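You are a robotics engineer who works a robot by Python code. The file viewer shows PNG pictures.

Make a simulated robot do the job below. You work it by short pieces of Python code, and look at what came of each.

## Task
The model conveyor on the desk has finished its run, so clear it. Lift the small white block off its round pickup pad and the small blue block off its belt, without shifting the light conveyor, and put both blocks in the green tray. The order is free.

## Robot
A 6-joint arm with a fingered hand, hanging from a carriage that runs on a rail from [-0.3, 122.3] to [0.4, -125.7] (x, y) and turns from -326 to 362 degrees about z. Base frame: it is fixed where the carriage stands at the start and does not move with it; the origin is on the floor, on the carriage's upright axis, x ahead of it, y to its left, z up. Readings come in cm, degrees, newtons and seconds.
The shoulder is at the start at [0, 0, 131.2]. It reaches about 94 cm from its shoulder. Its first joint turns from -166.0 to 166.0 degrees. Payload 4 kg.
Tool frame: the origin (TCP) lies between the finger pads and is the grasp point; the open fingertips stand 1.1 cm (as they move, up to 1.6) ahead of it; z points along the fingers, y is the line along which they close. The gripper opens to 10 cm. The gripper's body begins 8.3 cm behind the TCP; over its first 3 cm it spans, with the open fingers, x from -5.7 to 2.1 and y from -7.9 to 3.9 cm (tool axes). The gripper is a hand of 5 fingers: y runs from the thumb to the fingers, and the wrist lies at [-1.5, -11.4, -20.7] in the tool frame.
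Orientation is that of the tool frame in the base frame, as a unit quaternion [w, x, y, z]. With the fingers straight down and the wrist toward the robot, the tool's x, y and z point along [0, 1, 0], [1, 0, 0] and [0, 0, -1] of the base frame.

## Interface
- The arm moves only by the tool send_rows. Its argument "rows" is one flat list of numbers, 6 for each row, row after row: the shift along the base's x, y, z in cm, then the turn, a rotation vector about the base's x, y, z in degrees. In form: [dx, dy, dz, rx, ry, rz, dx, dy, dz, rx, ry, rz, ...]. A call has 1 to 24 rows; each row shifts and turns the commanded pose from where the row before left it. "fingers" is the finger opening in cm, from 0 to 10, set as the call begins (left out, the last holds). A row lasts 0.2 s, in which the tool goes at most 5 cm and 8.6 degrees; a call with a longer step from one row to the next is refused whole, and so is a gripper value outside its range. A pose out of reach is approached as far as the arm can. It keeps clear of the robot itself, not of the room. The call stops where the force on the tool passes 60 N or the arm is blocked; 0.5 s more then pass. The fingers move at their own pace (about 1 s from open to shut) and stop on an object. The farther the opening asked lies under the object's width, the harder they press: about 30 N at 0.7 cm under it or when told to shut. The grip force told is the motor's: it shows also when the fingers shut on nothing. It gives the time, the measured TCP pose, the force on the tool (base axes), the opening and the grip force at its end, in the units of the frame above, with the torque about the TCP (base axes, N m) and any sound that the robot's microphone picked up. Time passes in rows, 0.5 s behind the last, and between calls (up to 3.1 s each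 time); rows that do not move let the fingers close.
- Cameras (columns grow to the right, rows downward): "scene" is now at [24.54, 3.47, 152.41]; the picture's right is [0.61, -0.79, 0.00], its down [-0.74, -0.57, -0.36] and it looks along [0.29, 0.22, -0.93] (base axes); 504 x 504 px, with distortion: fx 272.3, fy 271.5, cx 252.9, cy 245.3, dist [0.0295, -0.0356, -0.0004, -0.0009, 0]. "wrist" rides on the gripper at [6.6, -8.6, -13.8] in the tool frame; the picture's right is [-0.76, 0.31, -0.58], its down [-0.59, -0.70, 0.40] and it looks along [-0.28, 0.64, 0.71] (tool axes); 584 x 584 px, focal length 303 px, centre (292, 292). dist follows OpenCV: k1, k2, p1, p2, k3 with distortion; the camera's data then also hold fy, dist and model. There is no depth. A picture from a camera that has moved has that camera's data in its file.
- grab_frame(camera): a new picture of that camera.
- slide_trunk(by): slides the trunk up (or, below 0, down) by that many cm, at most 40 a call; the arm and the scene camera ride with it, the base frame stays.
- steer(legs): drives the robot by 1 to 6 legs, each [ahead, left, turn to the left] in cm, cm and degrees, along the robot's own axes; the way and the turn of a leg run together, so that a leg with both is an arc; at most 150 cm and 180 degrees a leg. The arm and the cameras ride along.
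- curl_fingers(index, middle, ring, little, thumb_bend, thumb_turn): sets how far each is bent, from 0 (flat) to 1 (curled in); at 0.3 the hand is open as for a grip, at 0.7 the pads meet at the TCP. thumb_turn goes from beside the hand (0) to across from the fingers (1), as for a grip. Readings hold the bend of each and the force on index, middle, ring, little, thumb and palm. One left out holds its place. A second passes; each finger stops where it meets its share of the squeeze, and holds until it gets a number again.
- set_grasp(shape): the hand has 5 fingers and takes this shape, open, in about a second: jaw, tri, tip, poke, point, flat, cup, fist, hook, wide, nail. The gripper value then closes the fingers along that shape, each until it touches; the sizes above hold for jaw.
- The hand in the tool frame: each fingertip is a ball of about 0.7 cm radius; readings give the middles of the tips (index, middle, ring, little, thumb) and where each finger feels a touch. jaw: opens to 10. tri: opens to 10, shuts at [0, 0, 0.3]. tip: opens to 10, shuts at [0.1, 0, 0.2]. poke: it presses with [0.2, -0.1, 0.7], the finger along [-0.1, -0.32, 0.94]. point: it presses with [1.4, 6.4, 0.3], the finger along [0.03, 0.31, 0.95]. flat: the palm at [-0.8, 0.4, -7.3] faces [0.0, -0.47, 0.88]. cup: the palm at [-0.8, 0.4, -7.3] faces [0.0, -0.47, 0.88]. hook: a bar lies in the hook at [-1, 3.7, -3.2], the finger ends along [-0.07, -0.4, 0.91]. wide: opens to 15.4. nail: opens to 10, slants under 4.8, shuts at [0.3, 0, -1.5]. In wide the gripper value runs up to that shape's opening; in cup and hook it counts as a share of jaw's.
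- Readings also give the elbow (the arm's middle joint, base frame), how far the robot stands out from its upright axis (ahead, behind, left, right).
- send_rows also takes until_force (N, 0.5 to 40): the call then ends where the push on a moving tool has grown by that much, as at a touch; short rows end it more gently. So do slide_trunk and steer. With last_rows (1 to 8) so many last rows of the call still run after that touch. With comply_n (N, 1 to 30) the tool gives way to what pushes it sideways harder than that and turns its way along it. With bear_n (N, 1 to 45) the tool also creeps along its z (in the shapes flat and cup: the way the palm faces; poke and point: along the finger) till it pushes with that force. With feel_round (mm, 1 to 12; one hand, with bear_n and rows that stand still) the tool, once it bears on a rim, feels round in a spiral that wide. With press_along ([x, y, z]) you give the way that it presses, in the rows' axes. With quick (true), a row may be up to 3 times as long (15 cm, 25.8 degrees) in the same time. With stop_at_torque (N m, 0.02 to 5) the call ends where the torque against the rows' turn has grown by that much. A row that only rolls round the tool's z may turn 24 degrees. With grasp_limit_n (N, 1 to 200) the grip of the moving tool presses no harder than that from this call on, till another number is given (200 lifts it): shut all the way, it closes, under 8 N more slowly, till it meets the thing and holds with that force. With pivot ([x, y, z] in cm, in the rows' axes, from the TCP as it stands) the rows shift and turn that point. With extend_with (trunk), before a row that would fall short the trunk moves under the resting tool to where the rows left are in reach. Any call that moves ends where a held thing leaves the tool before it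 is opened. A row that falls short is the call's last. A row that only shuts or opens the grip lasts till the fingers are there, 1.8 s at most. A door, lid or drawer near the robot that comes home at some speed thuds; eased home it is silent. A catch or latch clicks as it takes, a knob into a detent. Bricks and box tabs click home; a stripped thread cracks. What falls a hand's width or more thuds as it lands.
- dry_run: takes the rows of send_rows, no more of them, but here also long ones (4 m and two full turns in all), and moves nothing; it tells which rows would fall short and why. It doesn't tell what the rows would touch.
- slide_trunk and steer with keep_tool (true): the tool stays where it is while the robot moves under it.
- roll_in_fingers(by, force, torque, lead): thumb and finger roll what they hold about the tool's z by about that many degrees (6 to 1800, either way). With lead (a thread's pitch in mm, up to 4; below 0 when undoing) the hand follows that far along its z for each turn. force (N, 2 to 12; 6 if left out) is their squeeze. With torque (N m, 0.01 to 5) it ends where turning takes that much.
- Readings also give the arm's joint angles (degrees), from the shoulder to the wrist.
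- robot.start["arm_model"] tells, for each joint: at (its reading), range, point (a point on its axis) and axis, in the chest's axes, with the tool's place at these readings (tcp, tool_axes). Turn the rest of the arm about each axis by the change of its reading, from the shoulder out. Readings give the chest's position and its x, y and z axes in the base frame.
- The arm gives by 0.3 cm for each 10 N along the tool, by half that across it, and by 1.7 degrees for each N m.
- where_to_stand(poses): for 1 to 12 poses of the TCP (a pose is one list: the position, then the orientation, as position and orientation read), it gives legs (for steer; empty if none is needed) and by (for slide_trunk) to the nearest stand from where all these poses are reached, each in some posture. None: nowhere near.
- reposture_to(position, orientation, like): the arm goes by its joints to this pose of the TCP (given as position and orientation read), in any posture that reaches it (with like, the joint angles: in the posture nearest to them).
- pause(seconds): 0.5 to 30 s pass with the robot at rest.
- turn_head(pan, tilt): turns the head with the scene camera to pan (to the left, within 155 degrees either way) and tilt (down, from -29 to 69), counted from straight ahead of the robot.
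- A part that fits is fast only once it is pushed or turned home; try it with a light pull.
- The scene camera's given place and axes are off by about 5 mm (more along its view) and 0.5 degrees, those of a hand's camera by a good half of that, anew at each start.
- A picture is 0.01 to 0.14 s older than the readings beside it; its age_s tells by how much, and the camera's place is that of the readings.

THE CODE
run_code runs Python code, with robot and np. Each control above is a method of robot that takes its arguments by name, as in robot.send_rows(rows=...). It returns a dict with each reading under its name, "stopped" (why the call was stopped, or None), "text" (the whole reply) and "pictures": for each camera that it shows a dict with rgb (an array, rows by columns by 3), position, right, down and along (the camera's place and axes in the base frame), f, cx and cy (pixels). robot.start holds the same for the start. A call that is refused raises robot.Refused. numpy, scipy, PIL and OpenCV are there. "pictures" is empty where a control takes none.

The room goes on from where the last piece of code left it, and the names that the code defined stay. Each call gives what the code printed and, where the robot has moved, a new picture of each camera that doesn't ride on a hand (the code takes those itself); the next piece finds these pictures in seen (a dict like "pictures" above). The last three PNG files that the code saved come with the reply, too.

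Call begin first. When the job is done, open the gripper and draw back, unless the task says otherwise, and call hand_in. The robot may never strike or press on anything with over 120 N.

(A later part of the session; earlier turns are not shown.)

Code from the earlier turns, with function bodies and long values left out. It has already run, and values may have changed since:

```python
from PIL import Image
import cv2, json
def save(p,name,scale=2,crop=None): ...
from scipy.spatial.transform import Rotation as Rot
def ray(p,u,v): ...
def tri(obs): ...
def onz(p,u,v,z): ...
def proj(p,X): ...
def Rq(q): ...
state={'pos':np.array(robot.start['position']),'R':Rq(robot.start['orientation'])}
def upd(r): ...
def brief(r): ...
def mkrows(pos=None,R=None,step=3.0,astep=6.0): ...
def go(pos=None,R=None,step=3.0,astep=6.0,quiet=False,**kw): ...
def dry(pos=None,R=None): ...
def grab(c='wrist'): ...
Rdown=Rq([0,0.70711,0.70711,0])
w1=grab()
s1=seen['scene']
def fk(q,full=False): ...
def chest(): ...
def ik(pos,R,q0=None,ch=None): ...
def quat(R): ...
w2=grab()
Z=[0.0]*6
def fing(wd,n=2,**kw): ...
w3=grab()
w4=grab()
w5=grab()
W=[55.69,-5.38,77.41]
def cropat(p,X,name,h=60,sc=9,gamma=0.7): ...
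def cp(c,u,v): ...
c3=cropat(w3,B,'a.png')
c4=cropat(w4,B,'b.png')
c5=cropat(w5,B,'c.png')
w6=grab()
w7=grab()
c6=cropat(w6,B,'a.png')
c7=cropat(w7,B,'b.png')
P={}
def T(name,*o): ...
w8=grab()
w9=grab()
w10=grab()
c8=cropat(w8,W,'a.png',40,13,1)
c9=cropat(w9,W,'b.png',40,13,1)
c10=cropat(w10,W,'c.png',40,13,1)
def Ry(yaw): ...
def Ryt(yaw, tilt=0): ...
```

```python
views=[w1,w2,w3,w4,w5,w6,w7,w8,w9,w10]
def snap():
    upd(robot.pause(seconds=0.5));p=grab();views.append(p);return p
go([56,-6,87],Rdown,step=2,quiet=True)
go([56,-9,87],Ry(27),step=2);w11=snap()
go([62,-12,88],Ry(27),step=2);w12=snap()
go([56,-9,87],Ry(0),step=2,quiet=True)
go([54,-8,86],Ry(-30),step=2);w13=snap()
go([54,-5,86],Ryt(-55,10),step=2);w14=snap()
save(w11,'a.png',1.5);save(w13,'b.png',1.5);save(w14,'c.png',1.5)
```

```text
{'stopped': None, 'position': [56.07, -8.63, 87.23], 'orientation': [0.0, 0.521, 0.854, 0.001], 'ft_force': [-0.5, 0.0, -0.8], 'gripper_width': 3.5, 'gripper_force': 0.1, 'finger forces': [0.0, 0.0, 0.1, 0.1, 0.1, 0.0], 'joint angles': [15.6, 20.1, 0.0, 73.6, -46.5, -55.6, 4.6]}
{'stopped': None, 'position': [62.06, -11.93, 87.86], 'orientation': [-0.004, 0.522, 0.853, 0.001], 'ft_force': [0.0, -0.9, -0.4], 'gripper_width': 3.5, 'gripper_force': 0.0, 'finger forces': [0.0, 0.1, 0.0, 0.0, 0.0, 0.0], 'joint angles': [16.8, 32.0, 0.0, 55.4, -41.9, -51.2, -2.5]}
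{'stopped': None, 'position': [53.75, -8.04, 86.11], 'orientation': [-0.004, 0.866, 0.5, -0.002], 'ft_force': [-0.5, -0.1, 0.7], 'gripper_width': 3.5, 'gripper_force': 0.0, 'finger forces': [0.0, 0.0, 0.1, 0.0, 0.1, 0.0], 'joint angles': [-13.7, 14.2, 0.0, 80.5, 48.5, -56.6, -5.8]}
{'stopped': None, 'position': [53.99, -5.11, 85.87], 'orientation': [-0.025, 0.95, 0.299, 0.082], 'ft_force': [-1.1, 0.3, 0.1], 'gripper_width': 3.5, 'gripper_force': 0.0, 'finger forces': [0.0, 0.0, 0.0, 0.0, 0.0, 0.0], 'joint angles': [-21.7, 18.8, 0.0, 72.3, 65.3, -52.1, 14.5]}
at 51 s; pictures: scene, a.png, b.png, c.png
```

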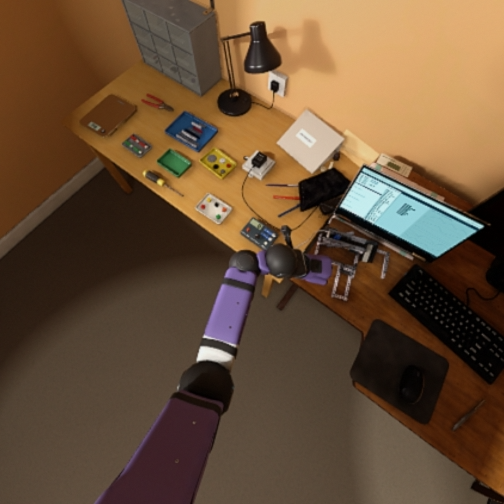

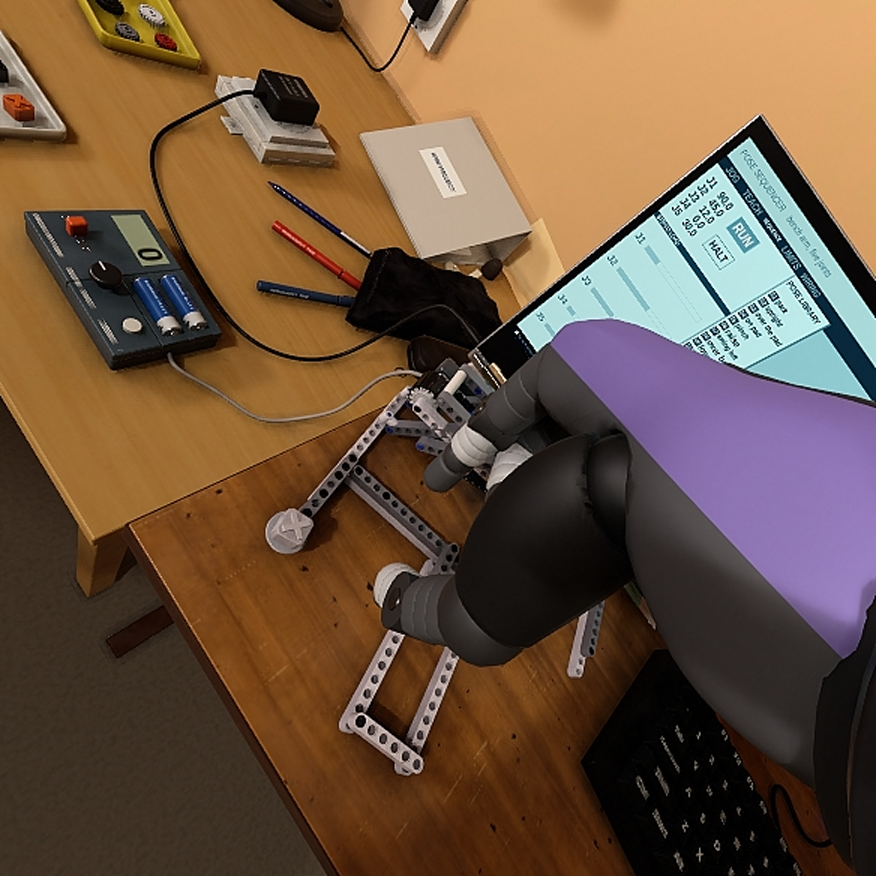

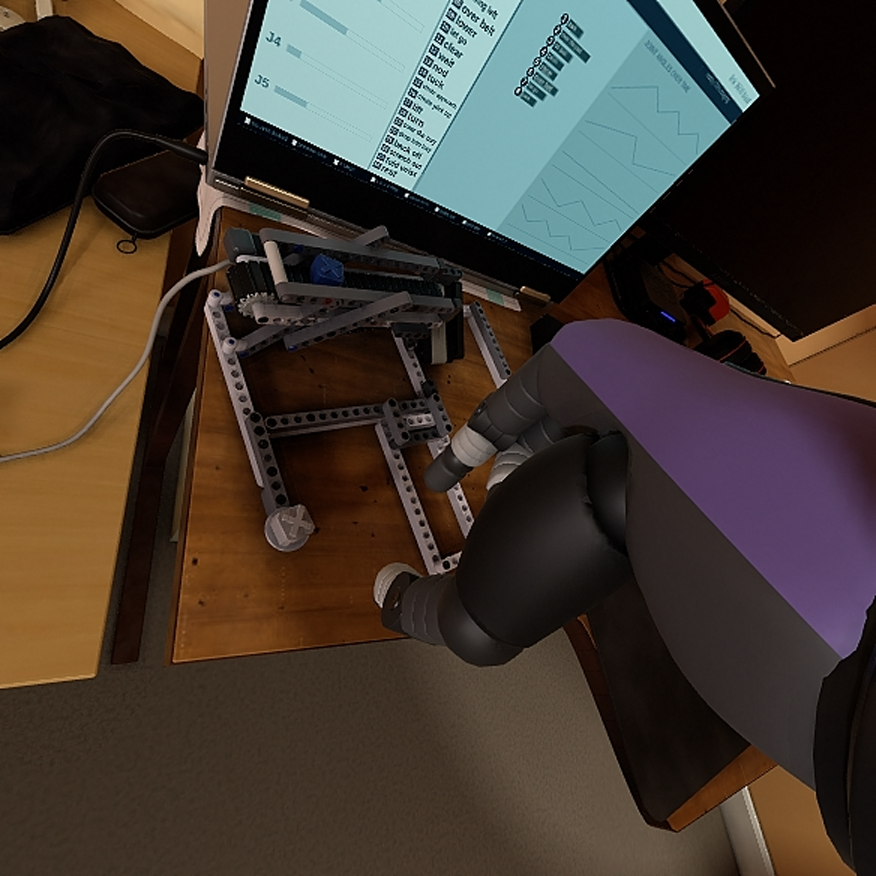

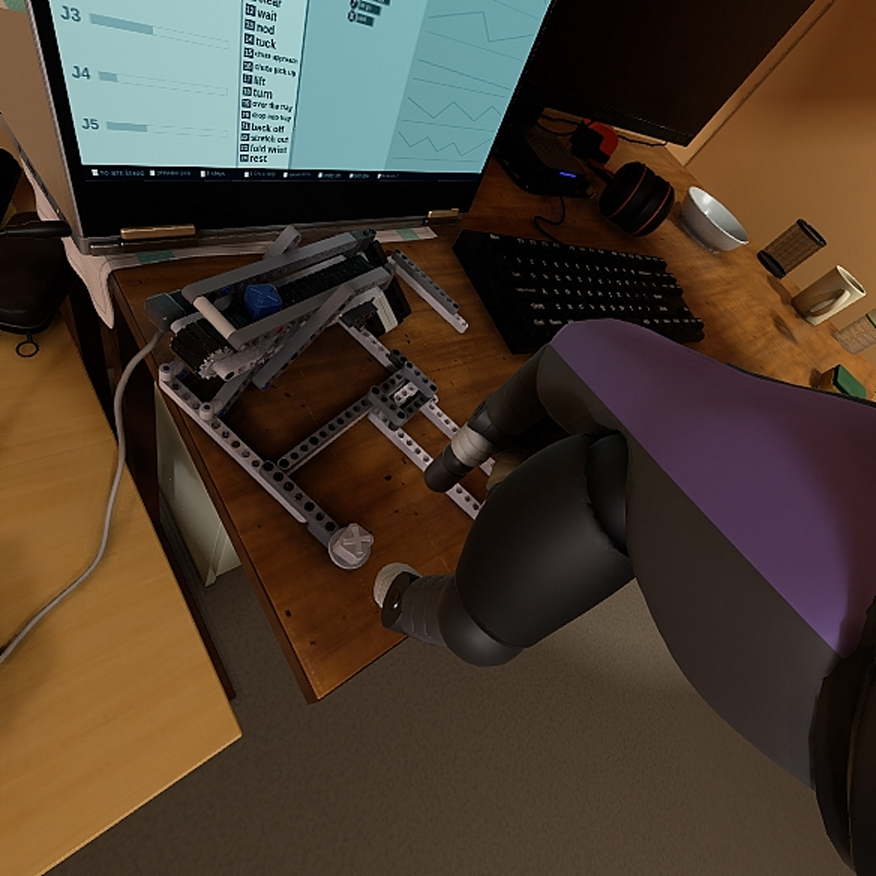

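```python
import scipy.sparse as sp, itertools, time
sift=cv2.SIFT_create(nfeatures=2500,contrastThreshold=0.02)
mask=np.full((1168,1168),255,np.uint8)
cv2.fillPoly(mask,[np.array([[560,500],[740,410],[830,410],[1168,510],[1168,1168],[1040,1100],[830,850],[700,920],[560,1000],[420,980],[430,850],[480,740],[545,660]])],0)
feat={}
def getf(i):
    if i not in feat:
        g=cv2.cvtColor(views[i]['rgb'],cv2.COLOR_RGB2GRAY);g=(255*(g/255.)**0.65).astype(np.uint8)
        g=cv2.resize(g,None,fx=2,fy=2,interpolation=cv2.INTER_CUBIC)
        k,d=sift.detectAndCompute(g,mask)
        d=np.sqrt(d/np.maximum(d.sum(1,keepdims=True),1e-6))
        feat[i]=((np.array([x.pt for x in k])-0.25+.5)/2-.5,d)
    return feat[i]
def camR(p): 
    M=np.array([p['right'],p['down'],p['along']]).T;U,_,V=np.linalg.svd(M);return U@V
def dirs(p,uv):
    d=np.c_[(uv[:,0]-p['cx'])/p['f'],(uv[:,1]-p['cy'])/p['f'],np.ones(len(uv))]@camR(p).T
    return d/np.linalg.norm(d,axis=1,keepdims=True)
def matches():
    M=[]
    for i,j in itertools.combinations(range(len(views)),2):
        (a,da),(b,db)=getf(i),getf(j)
        t=views[j]['position']-views[i]['position']
        if np.linalg.norm(t)<2: continue
        S=da@db.T;o=np.argsort(-S,1)[:,:2];r_=np.arange(len(a))
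        d1=np.sqrt(np.maximum(2-2*S[r_,o[:,0]],0));d2=np.sqrt(np.maximum(2-2*S[r_,o[:,1]],0))
        ok=(d1<0.75*d2)&(S.argmax(0)[o[:,0]]==r_)
        ia=r_[ok];ib=o[ok,0]
        A=dirs(views[i],a[ia]);Bq=dirs(views[j],b[ib]);n=np.cross(t,A);n/=np.linalg.norm(n,axis=1,keepdims=True)
        g=np.abs((n*Bq).sum(1))<0.02
        M+=[((i,x),(j,y)) for x,y in zip(ia[g],ib[g])]
    return M
def tracks():
    par={}
    def f(x):
        while par.setdefault(x,x)!=x: x=par[x]
        return x
    for a,b in matches(): par[f(a)]=f(b)
    G={}
    for x in list(par): G.setdefault(f(x),[]).append(x)
    out=[]
    for g in G.values():
        if len(g)<3 or len({i for i,_ in g})<len(g): continue
        obs=[(i,*feat[i][0][k]) for i,k in g]
        X,e=tri([(views[i],u,v) for i,u,v in obs])
        if max(e)<0.5 and 45<X[0]<100 and 55<X[2]<105: out.append((X,obs))
    return out
def BA(tr,sp_=0.04,sr=0.12):
    n=len(views);m=len(tr)
    vi=np.array([o[0] for X,ob in tr for o in ob]);uv=np.array([o[1:] for X,ob in tr for o in ob]);pi=np.array([k for k,(X,ob) in enumerate(tr) for o in ob])
    R0=np.array([camR(p) for p in views]);C0=np.array([p['position'] for p in views])
    def cams(x):
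        d=x[9:9+6*n].reshape(n,6)
        R=R0@Rot.from_rotvec(np.radians(x[3:6])).as_matrix()@Rot.from_rotvec(np.radians(d[:,3:])).as_matrix()
        return R,C0+R0@x[:3]+d[:,:3]
    def res(x):
        R,C=cams(x);X=x[9+6*n:].reshape(m,3)
        c=np.einsum('nij,ni->nj',R[vi],X[pi]-C[vi])
        e=((302.7+x[6])*c[:,:2]/c[:,2:]+292+x[7:9]-uv)/0.35
        e=e/np.sqrt(np.sqrt(1+(e**2).sum(1,keepdims=True)/2))
        d=x[9:9+6*n].reshape(n,6)
        return np.r_[e.ravel(),x[:3]/.3,x[3:6]/.3,x[6]/1,x[7:9]/.5,(d/[sp_,sp_,sp_,sr,sr,sr]).ravel()]
    x0=np.r_[np.zeros(9+6*n),np.array([X for X,_ in tr]).ravel()]
    N=len(vi);S=sp.lil_matrix((2*N+9+6*n,len(x0)),dtype=int)
    for k in range(N):
        S[2*k:2*k+2,:9]=1;S[2*k:2*k+2,9+6*vi[k]:15+6*vi[k]]=1;S[2*k:2*k+2,9+6*n+3*pi[k]:12+6*n+3*pi[k]]=1
    for k in range(9+6*n): S[2*N+k,k]=1
    from scipy.optimize._numdiff import approx_derivative,group_columns
    import scipy.sparse.linalg as spl
    S=S.tocsr();gr=group_columns(S);x=x0
    for it in range(25):
        J=approx_derivative(res,x,method='2-point',sparsity=(S,gr),abs_step=1e-5);r_=res(x)
        H=(J.T@J).tocsc();dx=spl.spsolve(H+1e-4*sp.eye(len(x)),-J.T@r_)
        a=1
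        while a>.01 and (res(x+a*dx)**2).sum()>(r_**2).sum(): a/=2
        x=x+a*dx
    e=np.linalg.norm(res(x)[:2*N].reshape(N,2),axis=1)*.35
    E=np.zeros((len(x),9));E[:9]=np.eye(9);sd=np.sqrt(np.diag(spl.splu(H+1e-4*sp.eye(len(x)).tocsc()).solve(E)[:9]))
    print('N',N,'median px',np.median(e),'he',x[:9].round(3),'sd',sd.round(3));print(np.bincount(vi));print(x[9:9+6*n].reshape(n,6).round(2))
    R,C=cams(x)
    return x[:9],[dict(rgb=p['rgb'],position=C[i],right=R[i][:,0],down=R[i][:,1],along=R[i][:,2],f=302.7+x[6],cx=292+x[7],cy=292+x[8]) for i,p in enumerate(views)],x[9+6*n:].reshape(m,3)
t0=time.time();tr=tracks();print(len(tr),time.time()-t0)
he,cv_,X3=BA(tr);print(time.time()-t0)
```

```text
925 29.85407853126526
N 3933 median px 0.14284323506856483 he [ 0.154  0.02  -0.034 -0.257  0.191  0.111 -0.053 -0.36  -0.23 ] sd [0.129 0.097 0.187 0.087 0.074 0.087 0.386 0.233 0.3  ]
[206 283 330 289 340 447 126 307 304 393 261 331 204 112]
[[-0.02  0.03 -0.01 -0.1   0.1  -0.01]
 [-0.02 -0.02 -0.01 -0.    0.02  0.04]
 [ 0.03 -0.01  0.09 -0.07  0.01  0.03]
 [-0.07  0.01 -0.03  0.09 -0.   -0.06]
 [-0.02 -0.02 -0.02 -0.04 -0.09 -0.05]
 [-0.02 -0.02 -0.01  0.02 -0.03 -0.05]
 [ 0.07 -0.02 -0.01  0.03 -0.    0.01]
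 [-0.04 -0.04 -0.08  0.03 -0.06  0.08]
 [ 0.03  0.01  0.01  0.07 -0.03  0.05]
 [ 0.01 -0.   -0.01  0.02  0.08  0.  ]
 [ 0.04  0.   -0.03 -0.01  0.06  0.01]
 [-0.02  0.05  0.02 -0.03 -0.05  0.09]
 [ 0.03  0.03  0.06  0.   -0.02 -0.09]
 [-0.    0.01  0.02 -0.03  0.05 -0.03]]
37.49376940727234
at 51 s; pictures: none, as the robot has not moved
```

```python
def fix(p):
    R0=camR(p);R=R0@Rot.from_rotvec(np.radians(he[3:6])).as_matrix()
    return dict(rgb=p['rgb'],position=p['position']+R0@he[:3],right=R[:,0],down=R[:,1],along=R[:,2],f=302.7+he[6],cx=292+he[7],cy=292+he[8])
def cor(p):
    for i,v in enumerate(views):
        if v is p and i<len(cv_): return cv_[i]
    return fix(p)
OBS={}
def T(name,*o):
    OBS[name]=o
    X,e=tri([(cor(q[0]),q[1],q[2]) for q in [cp(*a) for a in o]]);P[name]=X;print(name,X,e)
T('wc',(c8,640,515),(c9,617,522),(c10,632,517))
T('w_nl_top',(c8,455,672),(c9,508,612),(c10,503,668))
T('w_nl_bot',(c8,392,715),(c9,422,680),(c10,410,700))
T('w_fl_top',(c8,492,365),(c9,505,418),(c10,520,392))
T('w_fr_top',(c8,800,398),(c9,700,458),(c10,735,410))
T('bc',(c3,580,575),(c4,612,572),(c6,575,556),(c7,578,568))
T('b_far_left',(c3,558,474),(c4,584,452),(c6,553,482),(c7,555,474))
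T('b_far_right',(c3,690,570),(c4,724,542),(c6,653,573),(c7,725,580))
T('b_near_right',(c3,598,682),(c4,645,700),(c6,603,630),(c7,597,695))
T('b_near_left',(c3,468,585),(c4,487,605),(c6,503,540),(c7,415,570))
T('red',(c3,428,772),(c4,443,836),(c5,496,732),(c6,495,689),(c7,348,772))
T('bluepin',(c3,437,405),(c4,442,378),(c5,460,403),(c6,463,420),(c7,412,382))
T('bar_far',(c3,243,325),(c4,222,310),(c5,322,337),(c6,338,327),(c7,148,255))
T('bar_near',(c3,160,587),(c4,135,652),(c5,293,570),(c6,310,508))
T('h_near2',(c3,222,712),(c5,352,683),(c6,363,610),(c7,62,672))
T('h_near7',(c3,705,847),(c6,680,780),(c7,722,895))
r=upd(robot.pause(seconds=0.5));print(r['fingertips'],r['position'],r['orientation'])
Rtc=state['R'].inv().as_matrix()@camR(w14);ptc=state['R'].inv().apply(w14['position']-state['pos']);print(Rtc.round(3),ptc)
def toolcam(rgb):
    return fix(dict(rgb=rgb,position=ptc,right=Rtc[:,0],down=Rtc[:,1],along=Rtc[:,2]))
def sphere_outline(p,X,rad):
    d=np.array(X)-p['position'];L=np.linalg.norm(d);d/=L;a=np.cross(d,[.3,.5,.8]);a/=np.linalg.norm(a);b=np.cross(d,a)
    return [proj(p,X+rad*(np.cos(t)*a+np.sin(t)*b)) for t in np.linspace(0,2*np.pi,40)]
def overlay(p,polys,box,sc,name,gamma=.7):
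    im=(255*(p['rgb']/255.)**gamma).astype(np.uint8)[box[1]:box[3],box[0]:box[2]]
    im=cv2.resize(np.ascontiguousarray(im),None,fx=sc,fy=sc,interpolation=cv2.INTER_CUBIC)
    for pl,col in polys:
        q=((np.array(pl)-box[:2]+.5)*sc-.5).round().astype(np.int32);cv2.polylines(im,[q],False,col,1,cv2.LINE_AA)
    Image.fromarray(im).save(name)
tc=toolcam(w14['rgb']);ft=r['fingertips']
overlay(tc,[(sphere_outline(tc,np.array(ft[0]),.7),(0,255,0)),(sphere_outline(tc,np.array(ft[4]),.8),(0,255,0))],(220,280,360,430),7,'a.png')
```

```text
wc [55.77 -5.93 78.07] [0.02, 0.01, 0.03]
w_nl_top [54.79 -5.66 77.99] [0.02, 0.02, 0.0]
w_nl_bot [54.79 -5.63 76.97] [0.01, 0.02, 0.02]
w_fl_top [56.01 -5.06 77.99] [0.04, 0.06, 0.08]
w_fr_top [56.62 -6.23 78.02] [0.01, 0.02, 0.03]
bc [69.37 -6.31 81.82] [0.04, 0.05, 0.06, 0.06]
b_far_left [70.   -5.68 81.86] [0.01, 0.06, 0.03, 0.04]
b_far_right [70.   -7.05 81.86] [0.04, 0.04, 0.07, 0.07]
b_near_right [68.66 -7.   81.79] [0.06, 0.07, 0.07, 0.03]
b_near_left [68.67 -5.61 81.83] [0.04, 0.06, 0.1, 0.02]
red [67.25 -6.3  81.43] [0.0, 0.01, 0.0, 0.01, 0.01]
bluepin [70.01 -4.52 81.69] [0.01, 0.02, 0.01, 0.02, 0.01]
bar_far [69.51 -2.92 81.86] [0.03, 0.02, 0.02, 0.04, 0.03]
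bar_near [67.25 -3.75 81.65] [0.04, 0.03, 0.03, 0.04]
h_near2 [66.7  -4.73 81.54] [0.01, 0.01, 0.03, 0.01]
h_near7 [68.01 -8.55 81.46] [0.0, 0.0, 0.0]
[[-0.07, 2.4, 0.46], [-0.92, -1.08, -3.29], [-2.46, -1.72, -4.1], [-3.29, -1.54, -4.92], [0.01, -2.61, 0.31]] [54.01, -5.11, 85.89] [-0.024, 0.95, 0.3, 0.082]
[[-0.757 -0.589 -0.283]
 [ 0.307 -0.703  0.641]
 [-0.577  0.398  0.713]] [  6.55348166  -8.64514375 -13.80712743]
at 51 s; pictures: scene, a.png
```

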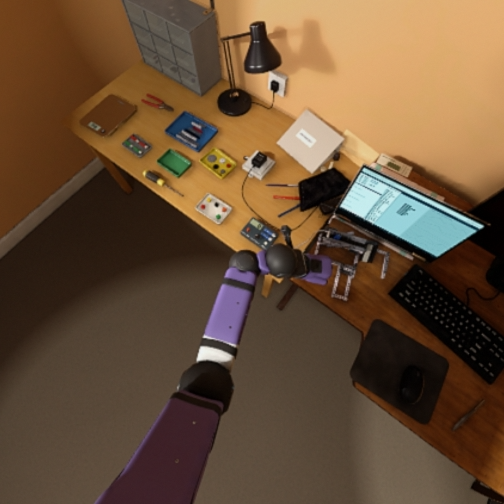

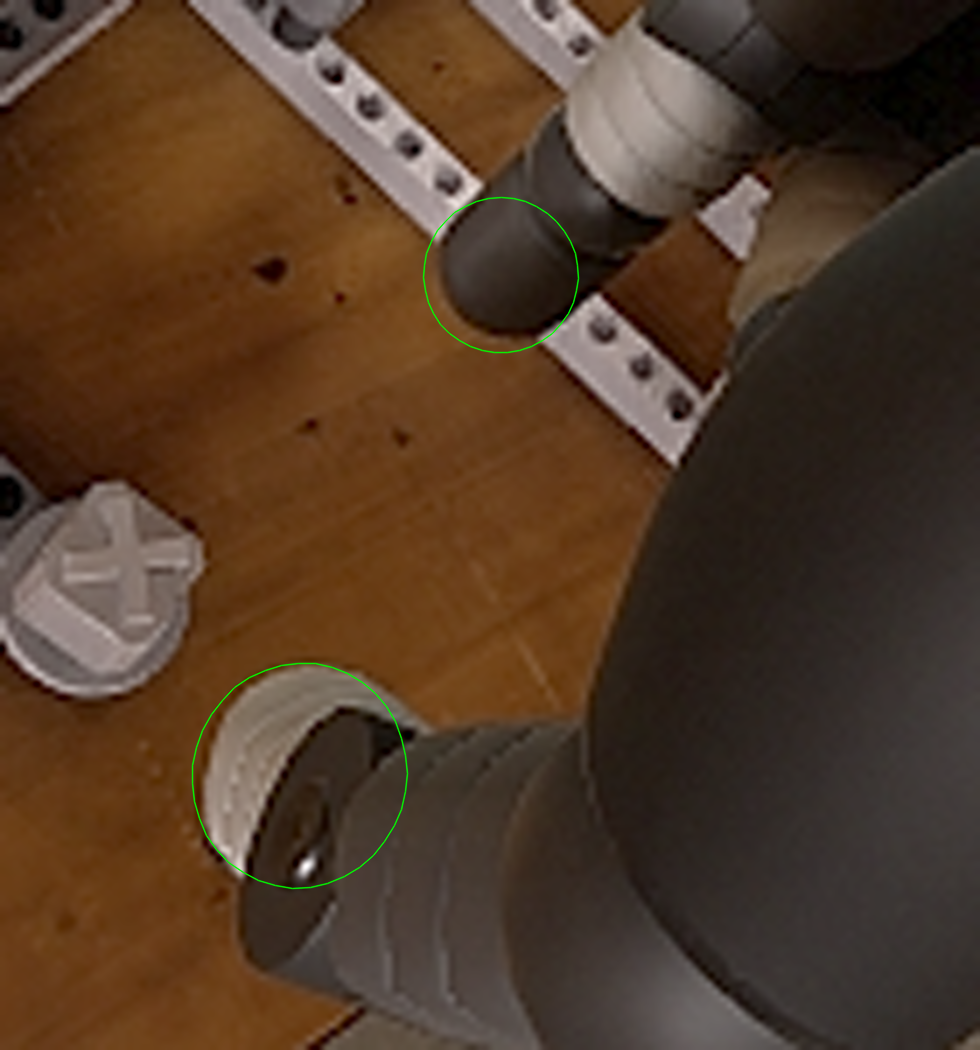

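```python
def fine(pos,R,n=3,tol=0.06,**kw):
    for i in range(n):
        e=np.array(pos)-state['pos'];a=(R*state['R'].inv()).magnitude()*57.3
        if np.abs(e).max()<tol and a<0.4: break
        r=go(pos,R,step=1,quiet=True,**kw)
        if r['stopped']: print('STOP',r['stopped']);break
    brief(state['r'])
Wc=np.array([55.72,-5.94,78.0])
go([55.7,-6,86],Ry(0),step=2,quiet=True)
go([55.7,-6,84],Ry(27),step=2,quiet=True)
r=fing(3.0,3)
go([Wc[0],Wc[1],80.5],Ry(27),step=1,quiet=True)
fine([Wc[0],Wc[1],80.5],Ry(27))
w15=snap();print(state['r']['fingertips'])
def blockpoly(c,yaw,z,h=.8,ch=.23):
    pts=np.array([(h,h-ch),(h-ch,h),(-h+ch,h),(-h,h-ch),(-h,-h+ch),(-h+ch,-h),(h-ch,-h),(h,-h+ch),(h,h-ch)])
    a=np.radians(yaw);M=np.array([[np.cos(a),-np.sin(a)],[np.sin(a),np.cos(a)]])
    return np.c_[pts@M.T+c[:2],np.full(9,z)]
def tipsw():
    ft=np.array(state['r']['fingertips']);return state['pos']+state['R'].apply(ft[0]),state['pos']+state['R'].apply(ft[4])
def show(p,c,yaw,name='a.png',box=(220,280,360,430),extra=[]):
    q=cor(p);i_,t_=tipsw()
    overlay(q,[(sphere_outline(q,i_,.7),(0,255,0)),(sphere_outline(q,t_,.8),(0,255,0))]+[([proj(q,X) for X in blockpoly(c,yaw,z)],(255,0,0)) for z in (c[2],c[2]-1.02)]+[([proj(q,X) for X in L],(255,255,0)) for L in extra],box,7,name)
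show(w15,Wc,27);print(tipsw())
```

```text
{'stopped': None, 'position': [55.95, -6.07, 80.59], 'orientation': [-0.001, 0.524, 0.852, -0.001], 'ft_force': [0.0, 0.5, 0.5], 'gripper_width': 2.59, 'gripper_force': 0.0, 'finger forces': [0.1, 0.1, 0.0, 0.0, 0.0, 0.0], 'joint angles': [10.4, 18.9, 0.0, 63.4, -31.9, -46.8, -6.8]}
[[-0.04, 2.18, 0.46], [-0.93, -1.16, -3.22], [-2.46, -1.72, -4.1], [-3.29, -1.53, -4.87], [0.01, -2.31, 0.3]]
(array([57.91235027, -5.1125793 , 80.12397914]), array([53.88307224, -7.09333743, 80.29636181]))
at 60 s; pictures: scene, a.png
```

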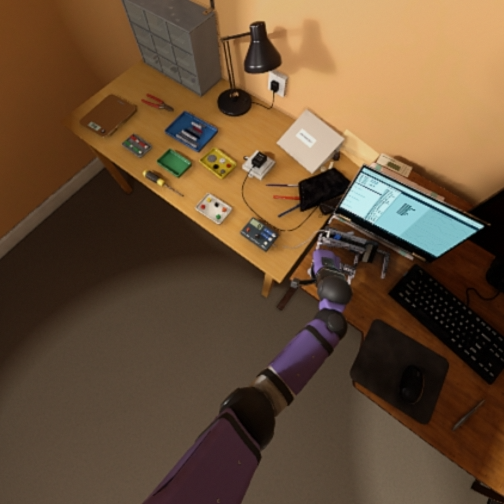

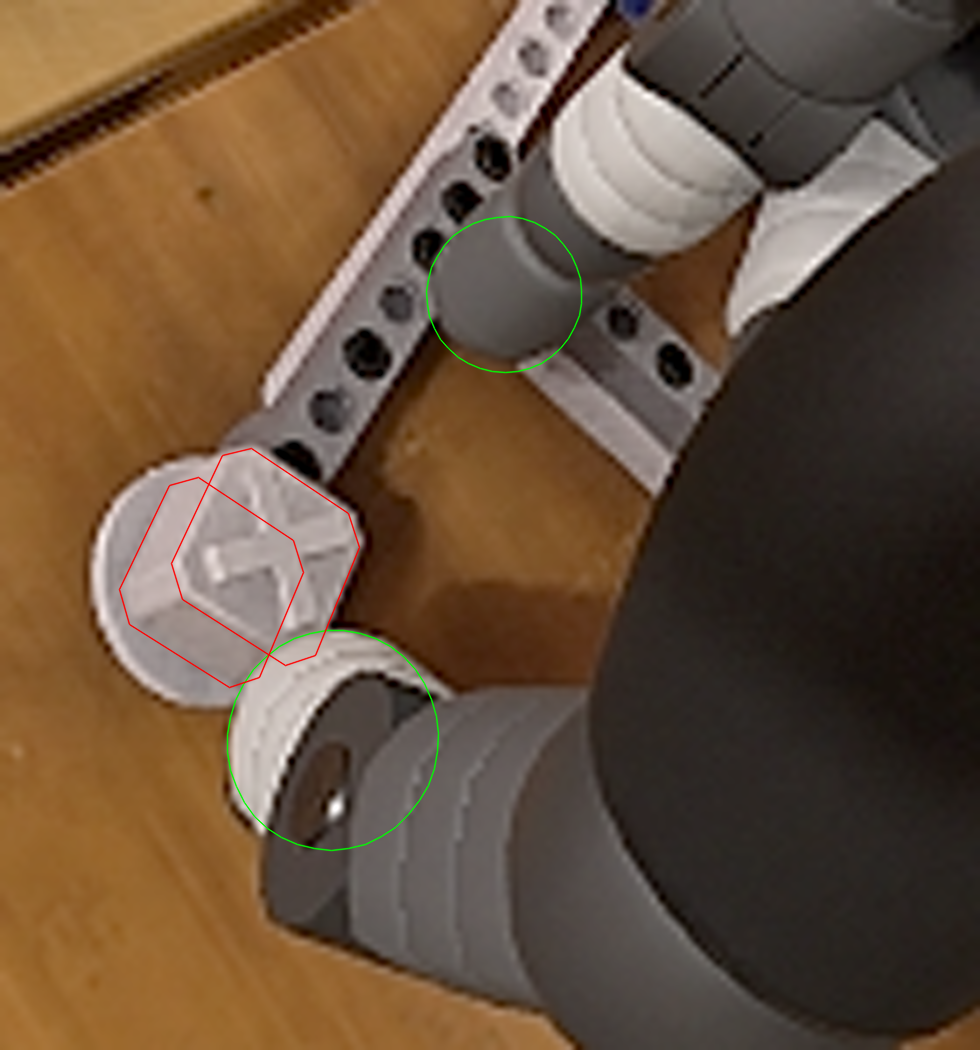

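```python
def rel(d,rv=(0,0,0),n=1,tail=0,**kw):
    return upd(robot.send_rows(rows=[float(x)/n for x in list(d)+list(rv)]*n+Z*tail,**kw))
for d in ([0,0,0],[-.1,0,0],[-.1,0,0],[-.1,0,0],[0,.1,0],[0,.1,0],[0,0,0],[0,0,-.1],[0,0,-.1],[0,0,-.1],[0,0,0]):
    r=rel(d);print(d,r['position'],r['orientation'],r['chest position'],r['ft_force'])
```

```text
[0, 0, 0] [55.95, -6.06, 80.59] [-0.001, 0.524, 0.852, -0.001] [0.06, -8.21, 143.25] [-0.7, -1.0, 0.1]
[-0.1, 0, 0] [55.85, -6.06, 80.4] [-0.001, 0.524, 0.852, -0.001] [0.06, -8.21, 143.25] [-0.5, 0.3, 0.0]
[-0.1, 0, 0] [55.75, -6.07, 80.59] [-0.001, 0.524, 0.852, -0.001] [0.06, -8.21, 143.25] [-0.2, -0.6, -0.2]
[-0.1, 0, 0] [55.64, -6.11, 80.61] [-0.001, 0.524, 0.852, -0.001] [0.06, -8.21, 143.25] [0.8, -0.2, -0.7]
[0, 0.1, 0] [55.63, -5.93, 80.71] [-0.001, 0.524, 0.852, -0.001] [0.07, -8.21, 143.25] [-0.4, 0.0, -0.2]
[0, 0.1, 0] [55.58, -5.8, 80.67] [-0.001, 0.524, 0.852, -0.001] [0.06, -8.21, 143.25] [-0.5, 0.5, 0.1]
[0, 0, 0] [55.59, -5.81, 80.67] [-0.001, 0.524, 0.852, -0.001] [0.06, -8.21, 143.25] [0.1, -0.2, 0.4]
[0, 0, -0.1] [55.49, -5.79, 80.55] [-0.001, 0.524, 0.852, -0.001] [0.06, -8.21, 143.25] [-0.6, 0.1, 0.0]
[0, 0, -0.1] [55.53, -5.83, 80.41] [-0.001, 0.524, 0.852, -0.001] [0.06, -8.21, 143.25] [0.6, -0.6, 0.0]
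[0, 0, -0.1] [55.52, -5.95, 80.46] [-0.001, 0.524, 0.852, -0.001] [0.06, -8.21, 143.25] [-0.3, -0.1, 0.0]
[0, 0, 0] [55.52, -5.95, 80.45] [-0.001, 0.524, 0.852, -0.001] [0.06, -8.21, 143.25] [0.2, -0.1, -0.5]
at 65 s; pictures: scene
```

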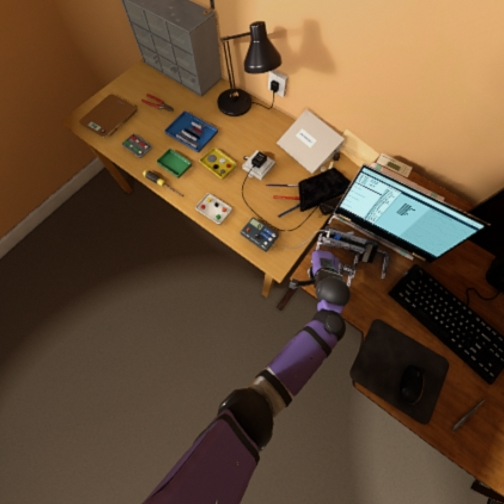

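```python
def fine(pos,R,n=8,tol=0.07,gain=.8,**kw):
    for i in range(n):
        e=np.array(pos)-state['pos'];rv=(R*state['R'].inv()).as_rotvec(degrees=True)
        if np.abs(e).max()<tol and np.linalg.norm(rv)<0.6: break
        r=rel(e*gain,rv*gain if np.linalg.norm(rv)>0.4 else (0,0,0),**kw)
        if r['stopped']: print('STOP',r['stopped']);break
    brief(state['r'])
tg=np.array([Wc[0]+.04,Wc[1]+.02,79.3])
go(tg,Ry(27),step=.5,until_force=3)
fine(tg,Ry(27))
r=rel([0,0,-1.15],n=4,until_force=2.5);brief(r)
w16=snap();show(w16,Wc,27);print(tipsw())
```

```text
{'stopped': None, 'position': [55.81, -5.78, 79.22], 'orientation': [0.002, 0.523, 0.853, 0.0], 'ft_force': [-0.3, -0.1, 0.6], 'gripper_width': 2.59, 'gripper_force': 0.1, 'finger forces': [0.0, 0.0, 0.0, 0.0, 0.0, 0.0], 'joint angles': [9.9, 19.1, 0.0, 60.4, -30.1, -44.0, -9.1]}
{'stopped': None, 'position': [55.78, -5.91, 79.26], 'orientation': [0.003, 0.521, 0.854, 0.0], 'ft_force': [0.3, 0.1, 0.1], 'gripper_width': 2.59, 'gripper_force': 0.1, 'finger forces': [0.0, 0.1, 0.0, 0.0, 0.1, 0.0], 'joint angles': [10.1, 19.1, 0.0, 60.4, -30.2, -44.1, -9.1]}
{'stopped': None, 'position': [55.7, -5.93, 78.24], 'orientation': [0.002, 0.522, 0.853, 0.0], 'ft_force': [0.6, -0.2, -0.1], 'gripper_width': 2.59, 'gripper_force': 0.1, 'finger forces': [0.0, 0.1, 0.0, 0.0, 0.0, 0.0], 'joint angles': [9.8, 19.5, 0.0, 57.9, -29.1, -42.3, -10.4]}
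(array([57.67094391, -4.98449322, 77.80469154]), array([53.64954333, -6.9829679 , 77.95514547]))
at 68 s; pictures: scene, a.png
```

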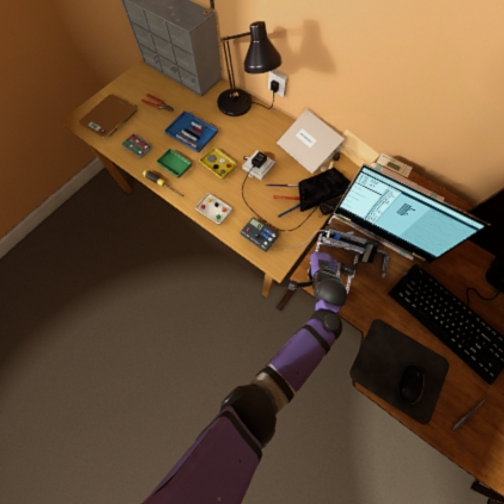

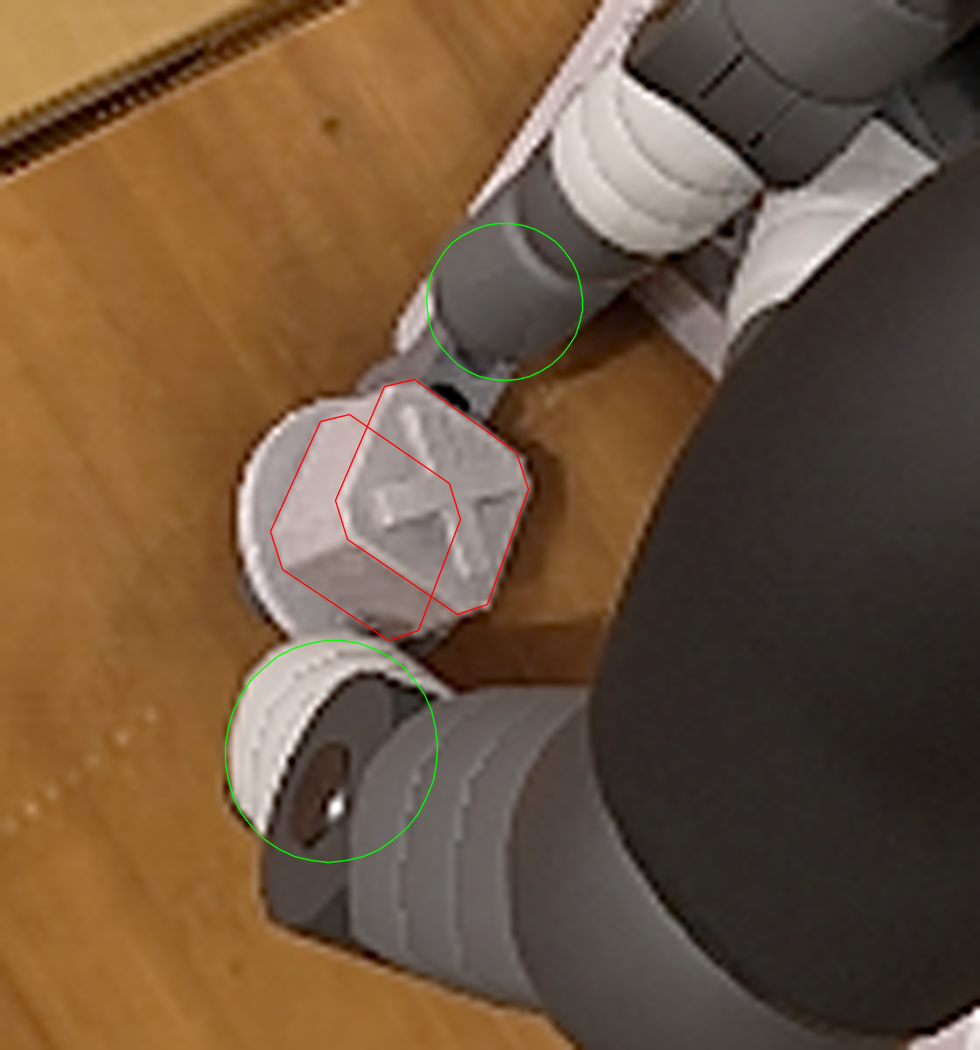

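```python
r=rel([0,0,-.2],until_force=2);brief(r)
r=fing(0.0,8,grasp_limit_n=5);print(r['text'])
p=grab();show(p,Wc,27);print(tipsw())
```

```text
{'stopped': None, 'position': [55.65, -5.92, 77.94], 'orientation': [0.002, 0.522, 0.853, 0.001], 'ft_force': [-0.4, 0.9, -0.1], 'gripper_width': 2.59, 'gripper_force': 0.1, 'finger forces': [0.0, 0.1, 0.0, 0.1, 0.0, 0.1], 'joint angles': [9.8, 19.7, 0.0, 57.0, -28.8, -41.7, -10.9]}
time_s: 70.7
position: [55.66, -5.92, 77.94]
orientation: [0.002, 0.522, 0.853, 0.0]
ft_force: [-0.4, -0.5, -0.5]
mean force: [-0.03, 0.02, 0.0]
torque: [0.02, 0.0, 0.01]
gripper_width: 2.17
gripper_force: 5.2
shape: tip
bend: [0.63, 0.99, 1.0, 1.0, 0.66, 1.0]
finger forces: [2.9, 0.0, 0.1, 0.0, 3.0, 0.0]
fingertips: [[0.12, 1.67, 0.27], [-0.82, -1.59, -4.47], [-2.24, -2.02, -5.16], [-3.17, -1.74, -6.02], [0.01, -0.94, 0.23]]
touch: [[0.02, 1.11, 0.35], -, -, -, [-0.08, -0.48, 0.25]]
joint angles: [9.8, 19.7, 0.0, 57.0, -28.8, -41.6, -10.9]
elbow: [15.72, -10.87, 109.27]
joints allow a turn about the tool's z of: [90.0, -30.0]
trunk travel left (down, up): [-54.5, 5.5]
robot x, y, heading: [0.53, -8.24, -0.2]
stands out: [60.7, 9.4, 10.8, 11.6]
chest position: [0.06, -8.21, 143.25]
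chest axes: [[1.0, 0.0, 0.0], [0.0, 1.0, 0.0], [0.0, 0.0, 1.0]]
head pan, tilt: [37.4, 68.8]
(array([57.09335612, -5.05371852, 77.67307938]), array([54.81921503, -6.3393555 , 77.70800519]))
at 71 s; pictures: scene, a.png
```

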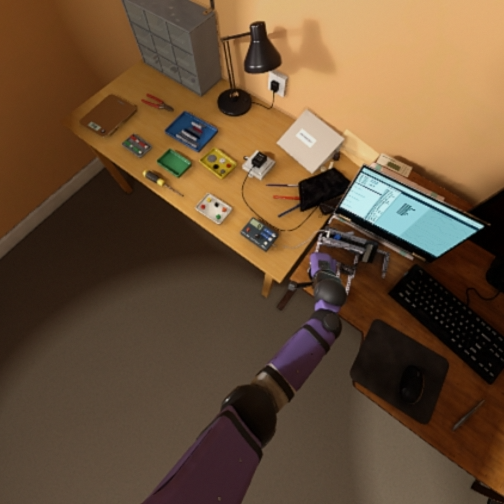

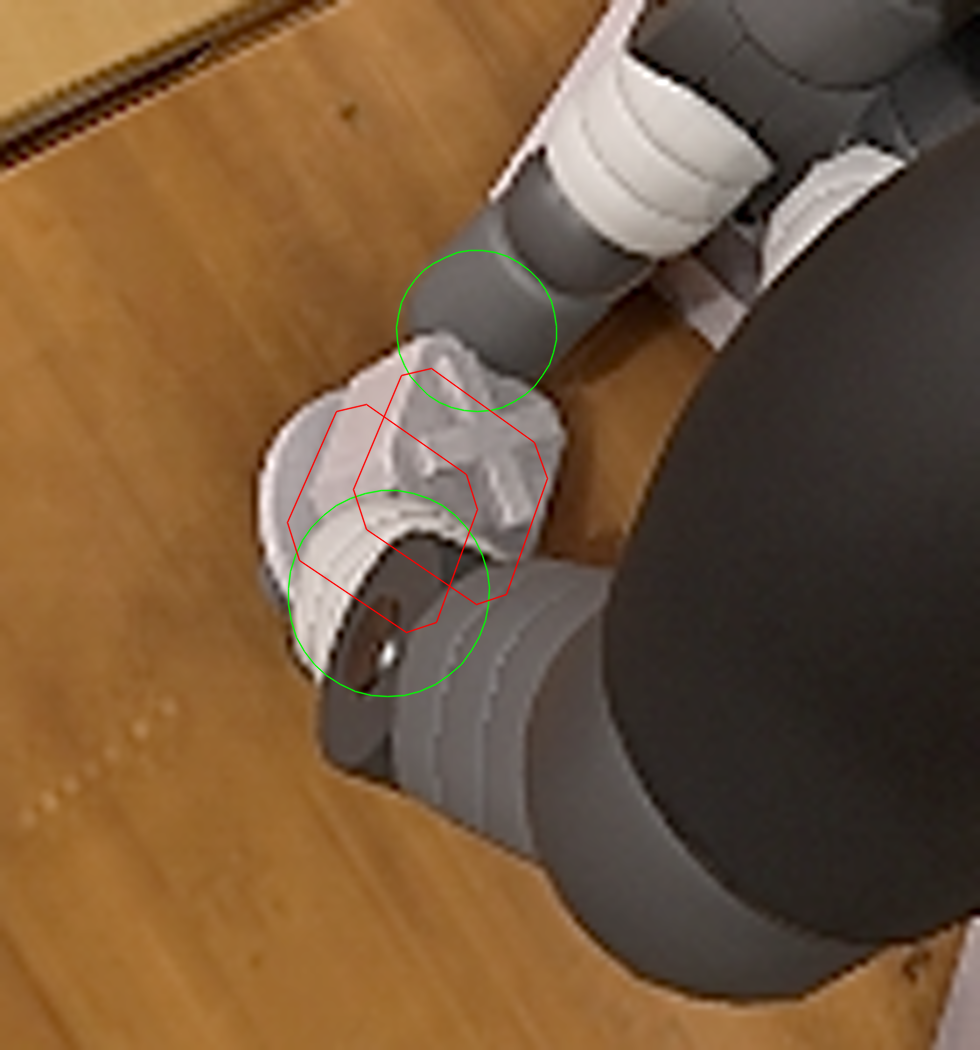

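```python
r=rel([0,0,1.5],n=4);brief(r)
r=rel([0,0,7],n=6);print(r['text'])
p=snap();q=cor(p)
i_,t_=tipsw()
overlay(q,[([proj(q,X) for X in blockpoly(np.array([55.72,-5.94]),27,76.97,1.2,.7)],(255,0,0))]+[(sphere_outline(q,X,.2),(0,255,0)) for X in [P['red'],P['bluepin']]],(130,230,370,450),5,'a.png')
```

```text
{'stopped': None, 'position': [55.62, -5.85, 79.47], 'orientation': [0.002, 0.522, 0.853, 0.0], 'ft_force': [0.8, 0.1, -0.3], 'gripper_width': 2.18, 'gripper_force': 4.8, 'finger forces': [3.1, 0.0, 0.0, 0.0, 3.0, 0.0], 'joint angles': [10.1, 18.8, 0.0, 61.3, -30.6, -44.6, -8.6]}
  > touch: [[0.11, 1.2, 0.23], -, -, -, [0.03, -0.44, 0.15]]
time_s: 73.4
position: [55.81, -5.98, 86.58]
orientation: [0.003, 0.522, 0.853, 0.0]
ft_force: [-0.5, 1.2, 0.8]
torque: [-0.03, 0.01, -0.01]
gripper_width: 2.18
gripper_force: 5.4
shape: tip
bend: [0.63, 1.0, 1.0, 1.0, 0.66, 1.0]
finger forces: [3.0, 0.0, 0.1, 0.0, 3.0, 0.1]
fingertips: [[0.12, 1.67, 0.27], [-0.75, -1.58, -4.59], [-2.24, -1.92, -5.2], [-3.17, -1.74, -6.02], [0.01, -0.94, 0.23]]
touch: [[0.11, 1.24, 0.32], -, -, -, [-0.04, -0.34, 0.21]]
joint angles: [11.6, 18.1, 0.0, 75.4, -41.3, -55.5, 3.4]
elbow: [14.71, -11.33, 108.86]
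joints allow a turn about the tool's z of: [110.0, -50.0]
trunk travel left (down, up): [-54.5, 5.5]
robot x, y, heading: [0.53, -8.24, -0.2]
stands out: [60.8, 9.4, 10.8, 13.2]
chest position: [0.06, -8.21, 143.25]
chest axes: [[1.0, 0.0, 0.0], [0.0, 1.0, 0.0], [0.0, 0.0, 1.0]]
head pan, tilt: [37.4, 68.8]
at 74 s; pictures: scene, a.png
```

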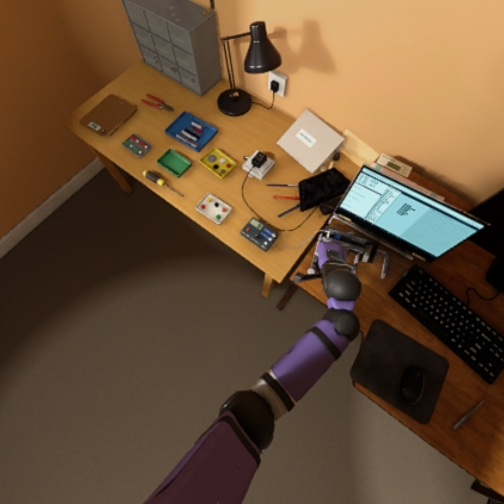

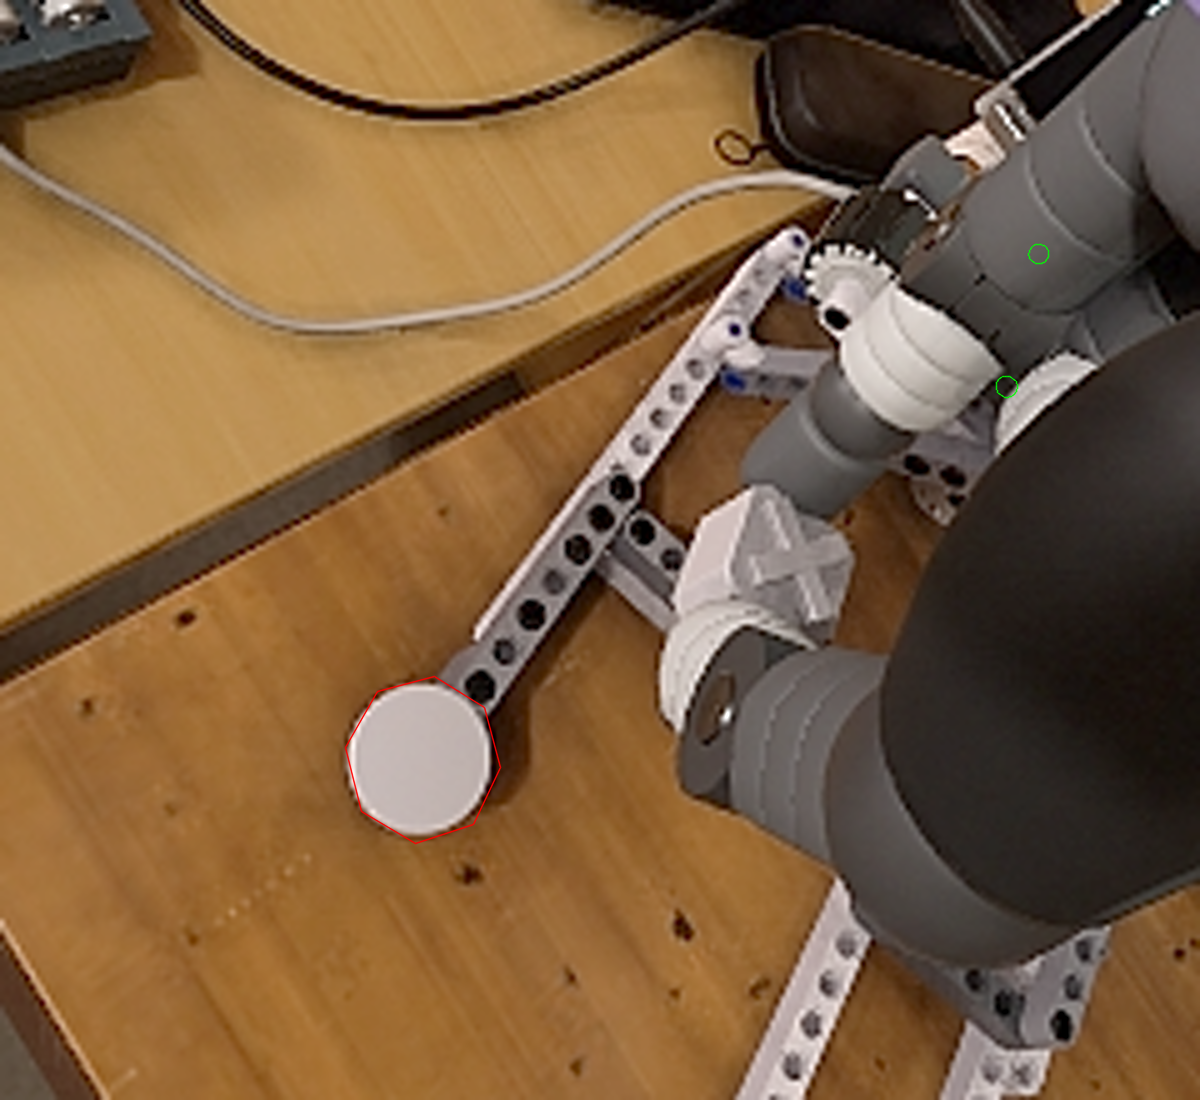

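```python
s2=seen['scene']
print(s2['position'])
print('tray',onz(s1,181.7,154.3,65.5),onz(s2,174,161,65.5),tri([(s1,181.7,154.3),(s2,174,161)]))
save(s1,'a.png',6,(210,0,340,110));save(s2,'b.png',6,(200,10,330,120))
print('lamp',tri([(s1,286,38),(s2,263,61)]))
```

```text
[ 24.53  -4.76 164.38]
tray [64.88 69.43 65.5 ] [65.66 70.5  65.5 ] (array([70.03, 78.17, 54.7 ]), [0.44, 0.44])
lamp (array([107.35,  53.5 ,  93.76]), [0.43, 0.43])
at 74 s; pictures: a.png, b.png
```

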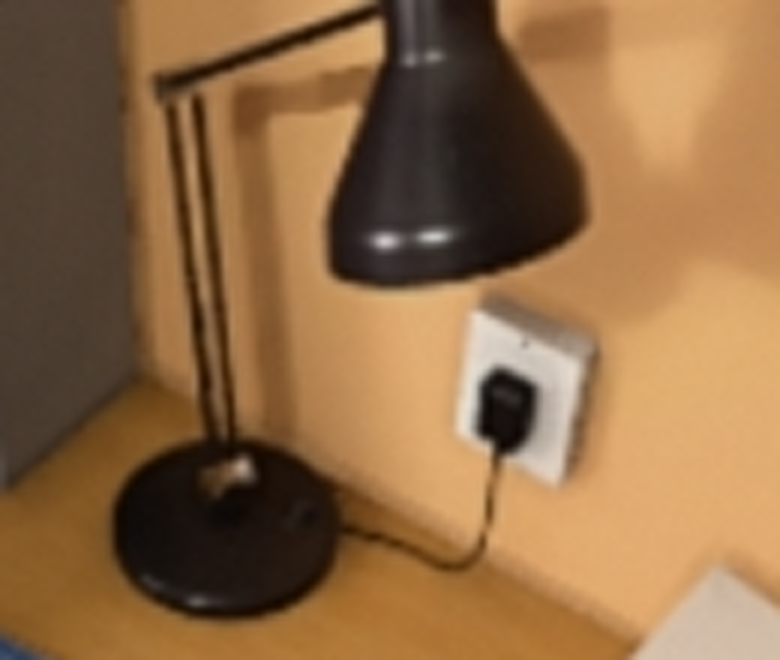

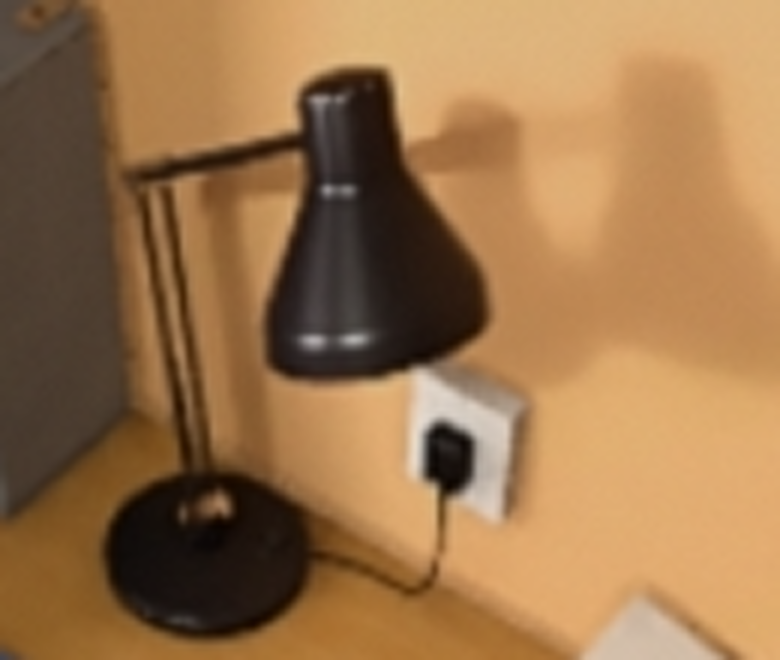

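```python
r=go([56,-6,87],Ry(0),astep=4)
r=upd(robot.steer(legs=[[0,36,0]]));brief(r)
wa=grab()
r=upd(robot.steer(legs=[[0,36,0]]));brief(r);print(r['robot x, y, heading'])
wb=grab();save(wa,'a.png',1.5);save(wb,'b.png',2)
```

```text
{'stopped': None, 'position': [56.13, -5.74, 86.91], 'orientation': [-0.001, 0.706, 0.709, -0.002], 'ft_force': [1.8, 0.0, -0.6], 'gripper_width': 2.18, 'gripper_force': 4.8, 'finger forces': [3.0, 0.0, 0.0, 0.0, 2.9, 0.1], 'joint angles': [-1.1, 12.5, 0.0, 83.7, 0.8, -59.5, -0.1]}
  > touch: [[0.06, 1.17, 0.36], -, -, -, [0.0, -0.47, 0.21]]
{'stopped': 'stopped in leg 1: the held thing left the tool; the commanded pose is now the measured one', 'position': [56.04, 11.84, 86.8], 'orientation': [-0.001, 0.706, 0.709, -0.002], 'ft_force': [-0.1, 0.5, 0.4], 'gripper_width': 1.12, 'gripper_force': 0.1, 'finger forces': [0.0, 0.0, 0.0, 0.1, 0.0, 0.0], 'joint angles': [-1.1, 12.4, 0.0, 83.8, 0.8, -59.5, -0.2]}
  > heard: thud
  > stopped in leg 1: the held thing left the tool; the commanded pose is now the measured one
{'stopped': None, 'position': [55.78, 47.32, 86.88], 'orientation': [-0.002, 0.703, 0.711, -0.001], 'ft_force': [-0.8, 0.7, 0.5], 'gripper_width': 1.07, 'gripper_force': 0.2, 'finger forces': [0.1, 0.0, 0.0, 0.1, 0.0, 0.0], 'joint angles': [-1.1, 12.4, 0.0, 83.8, 0.8, -59.5, -0.2]}
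[0.08, 44.49, 0.3]
at 81 s; pictures: scene, a.png, b.png
```

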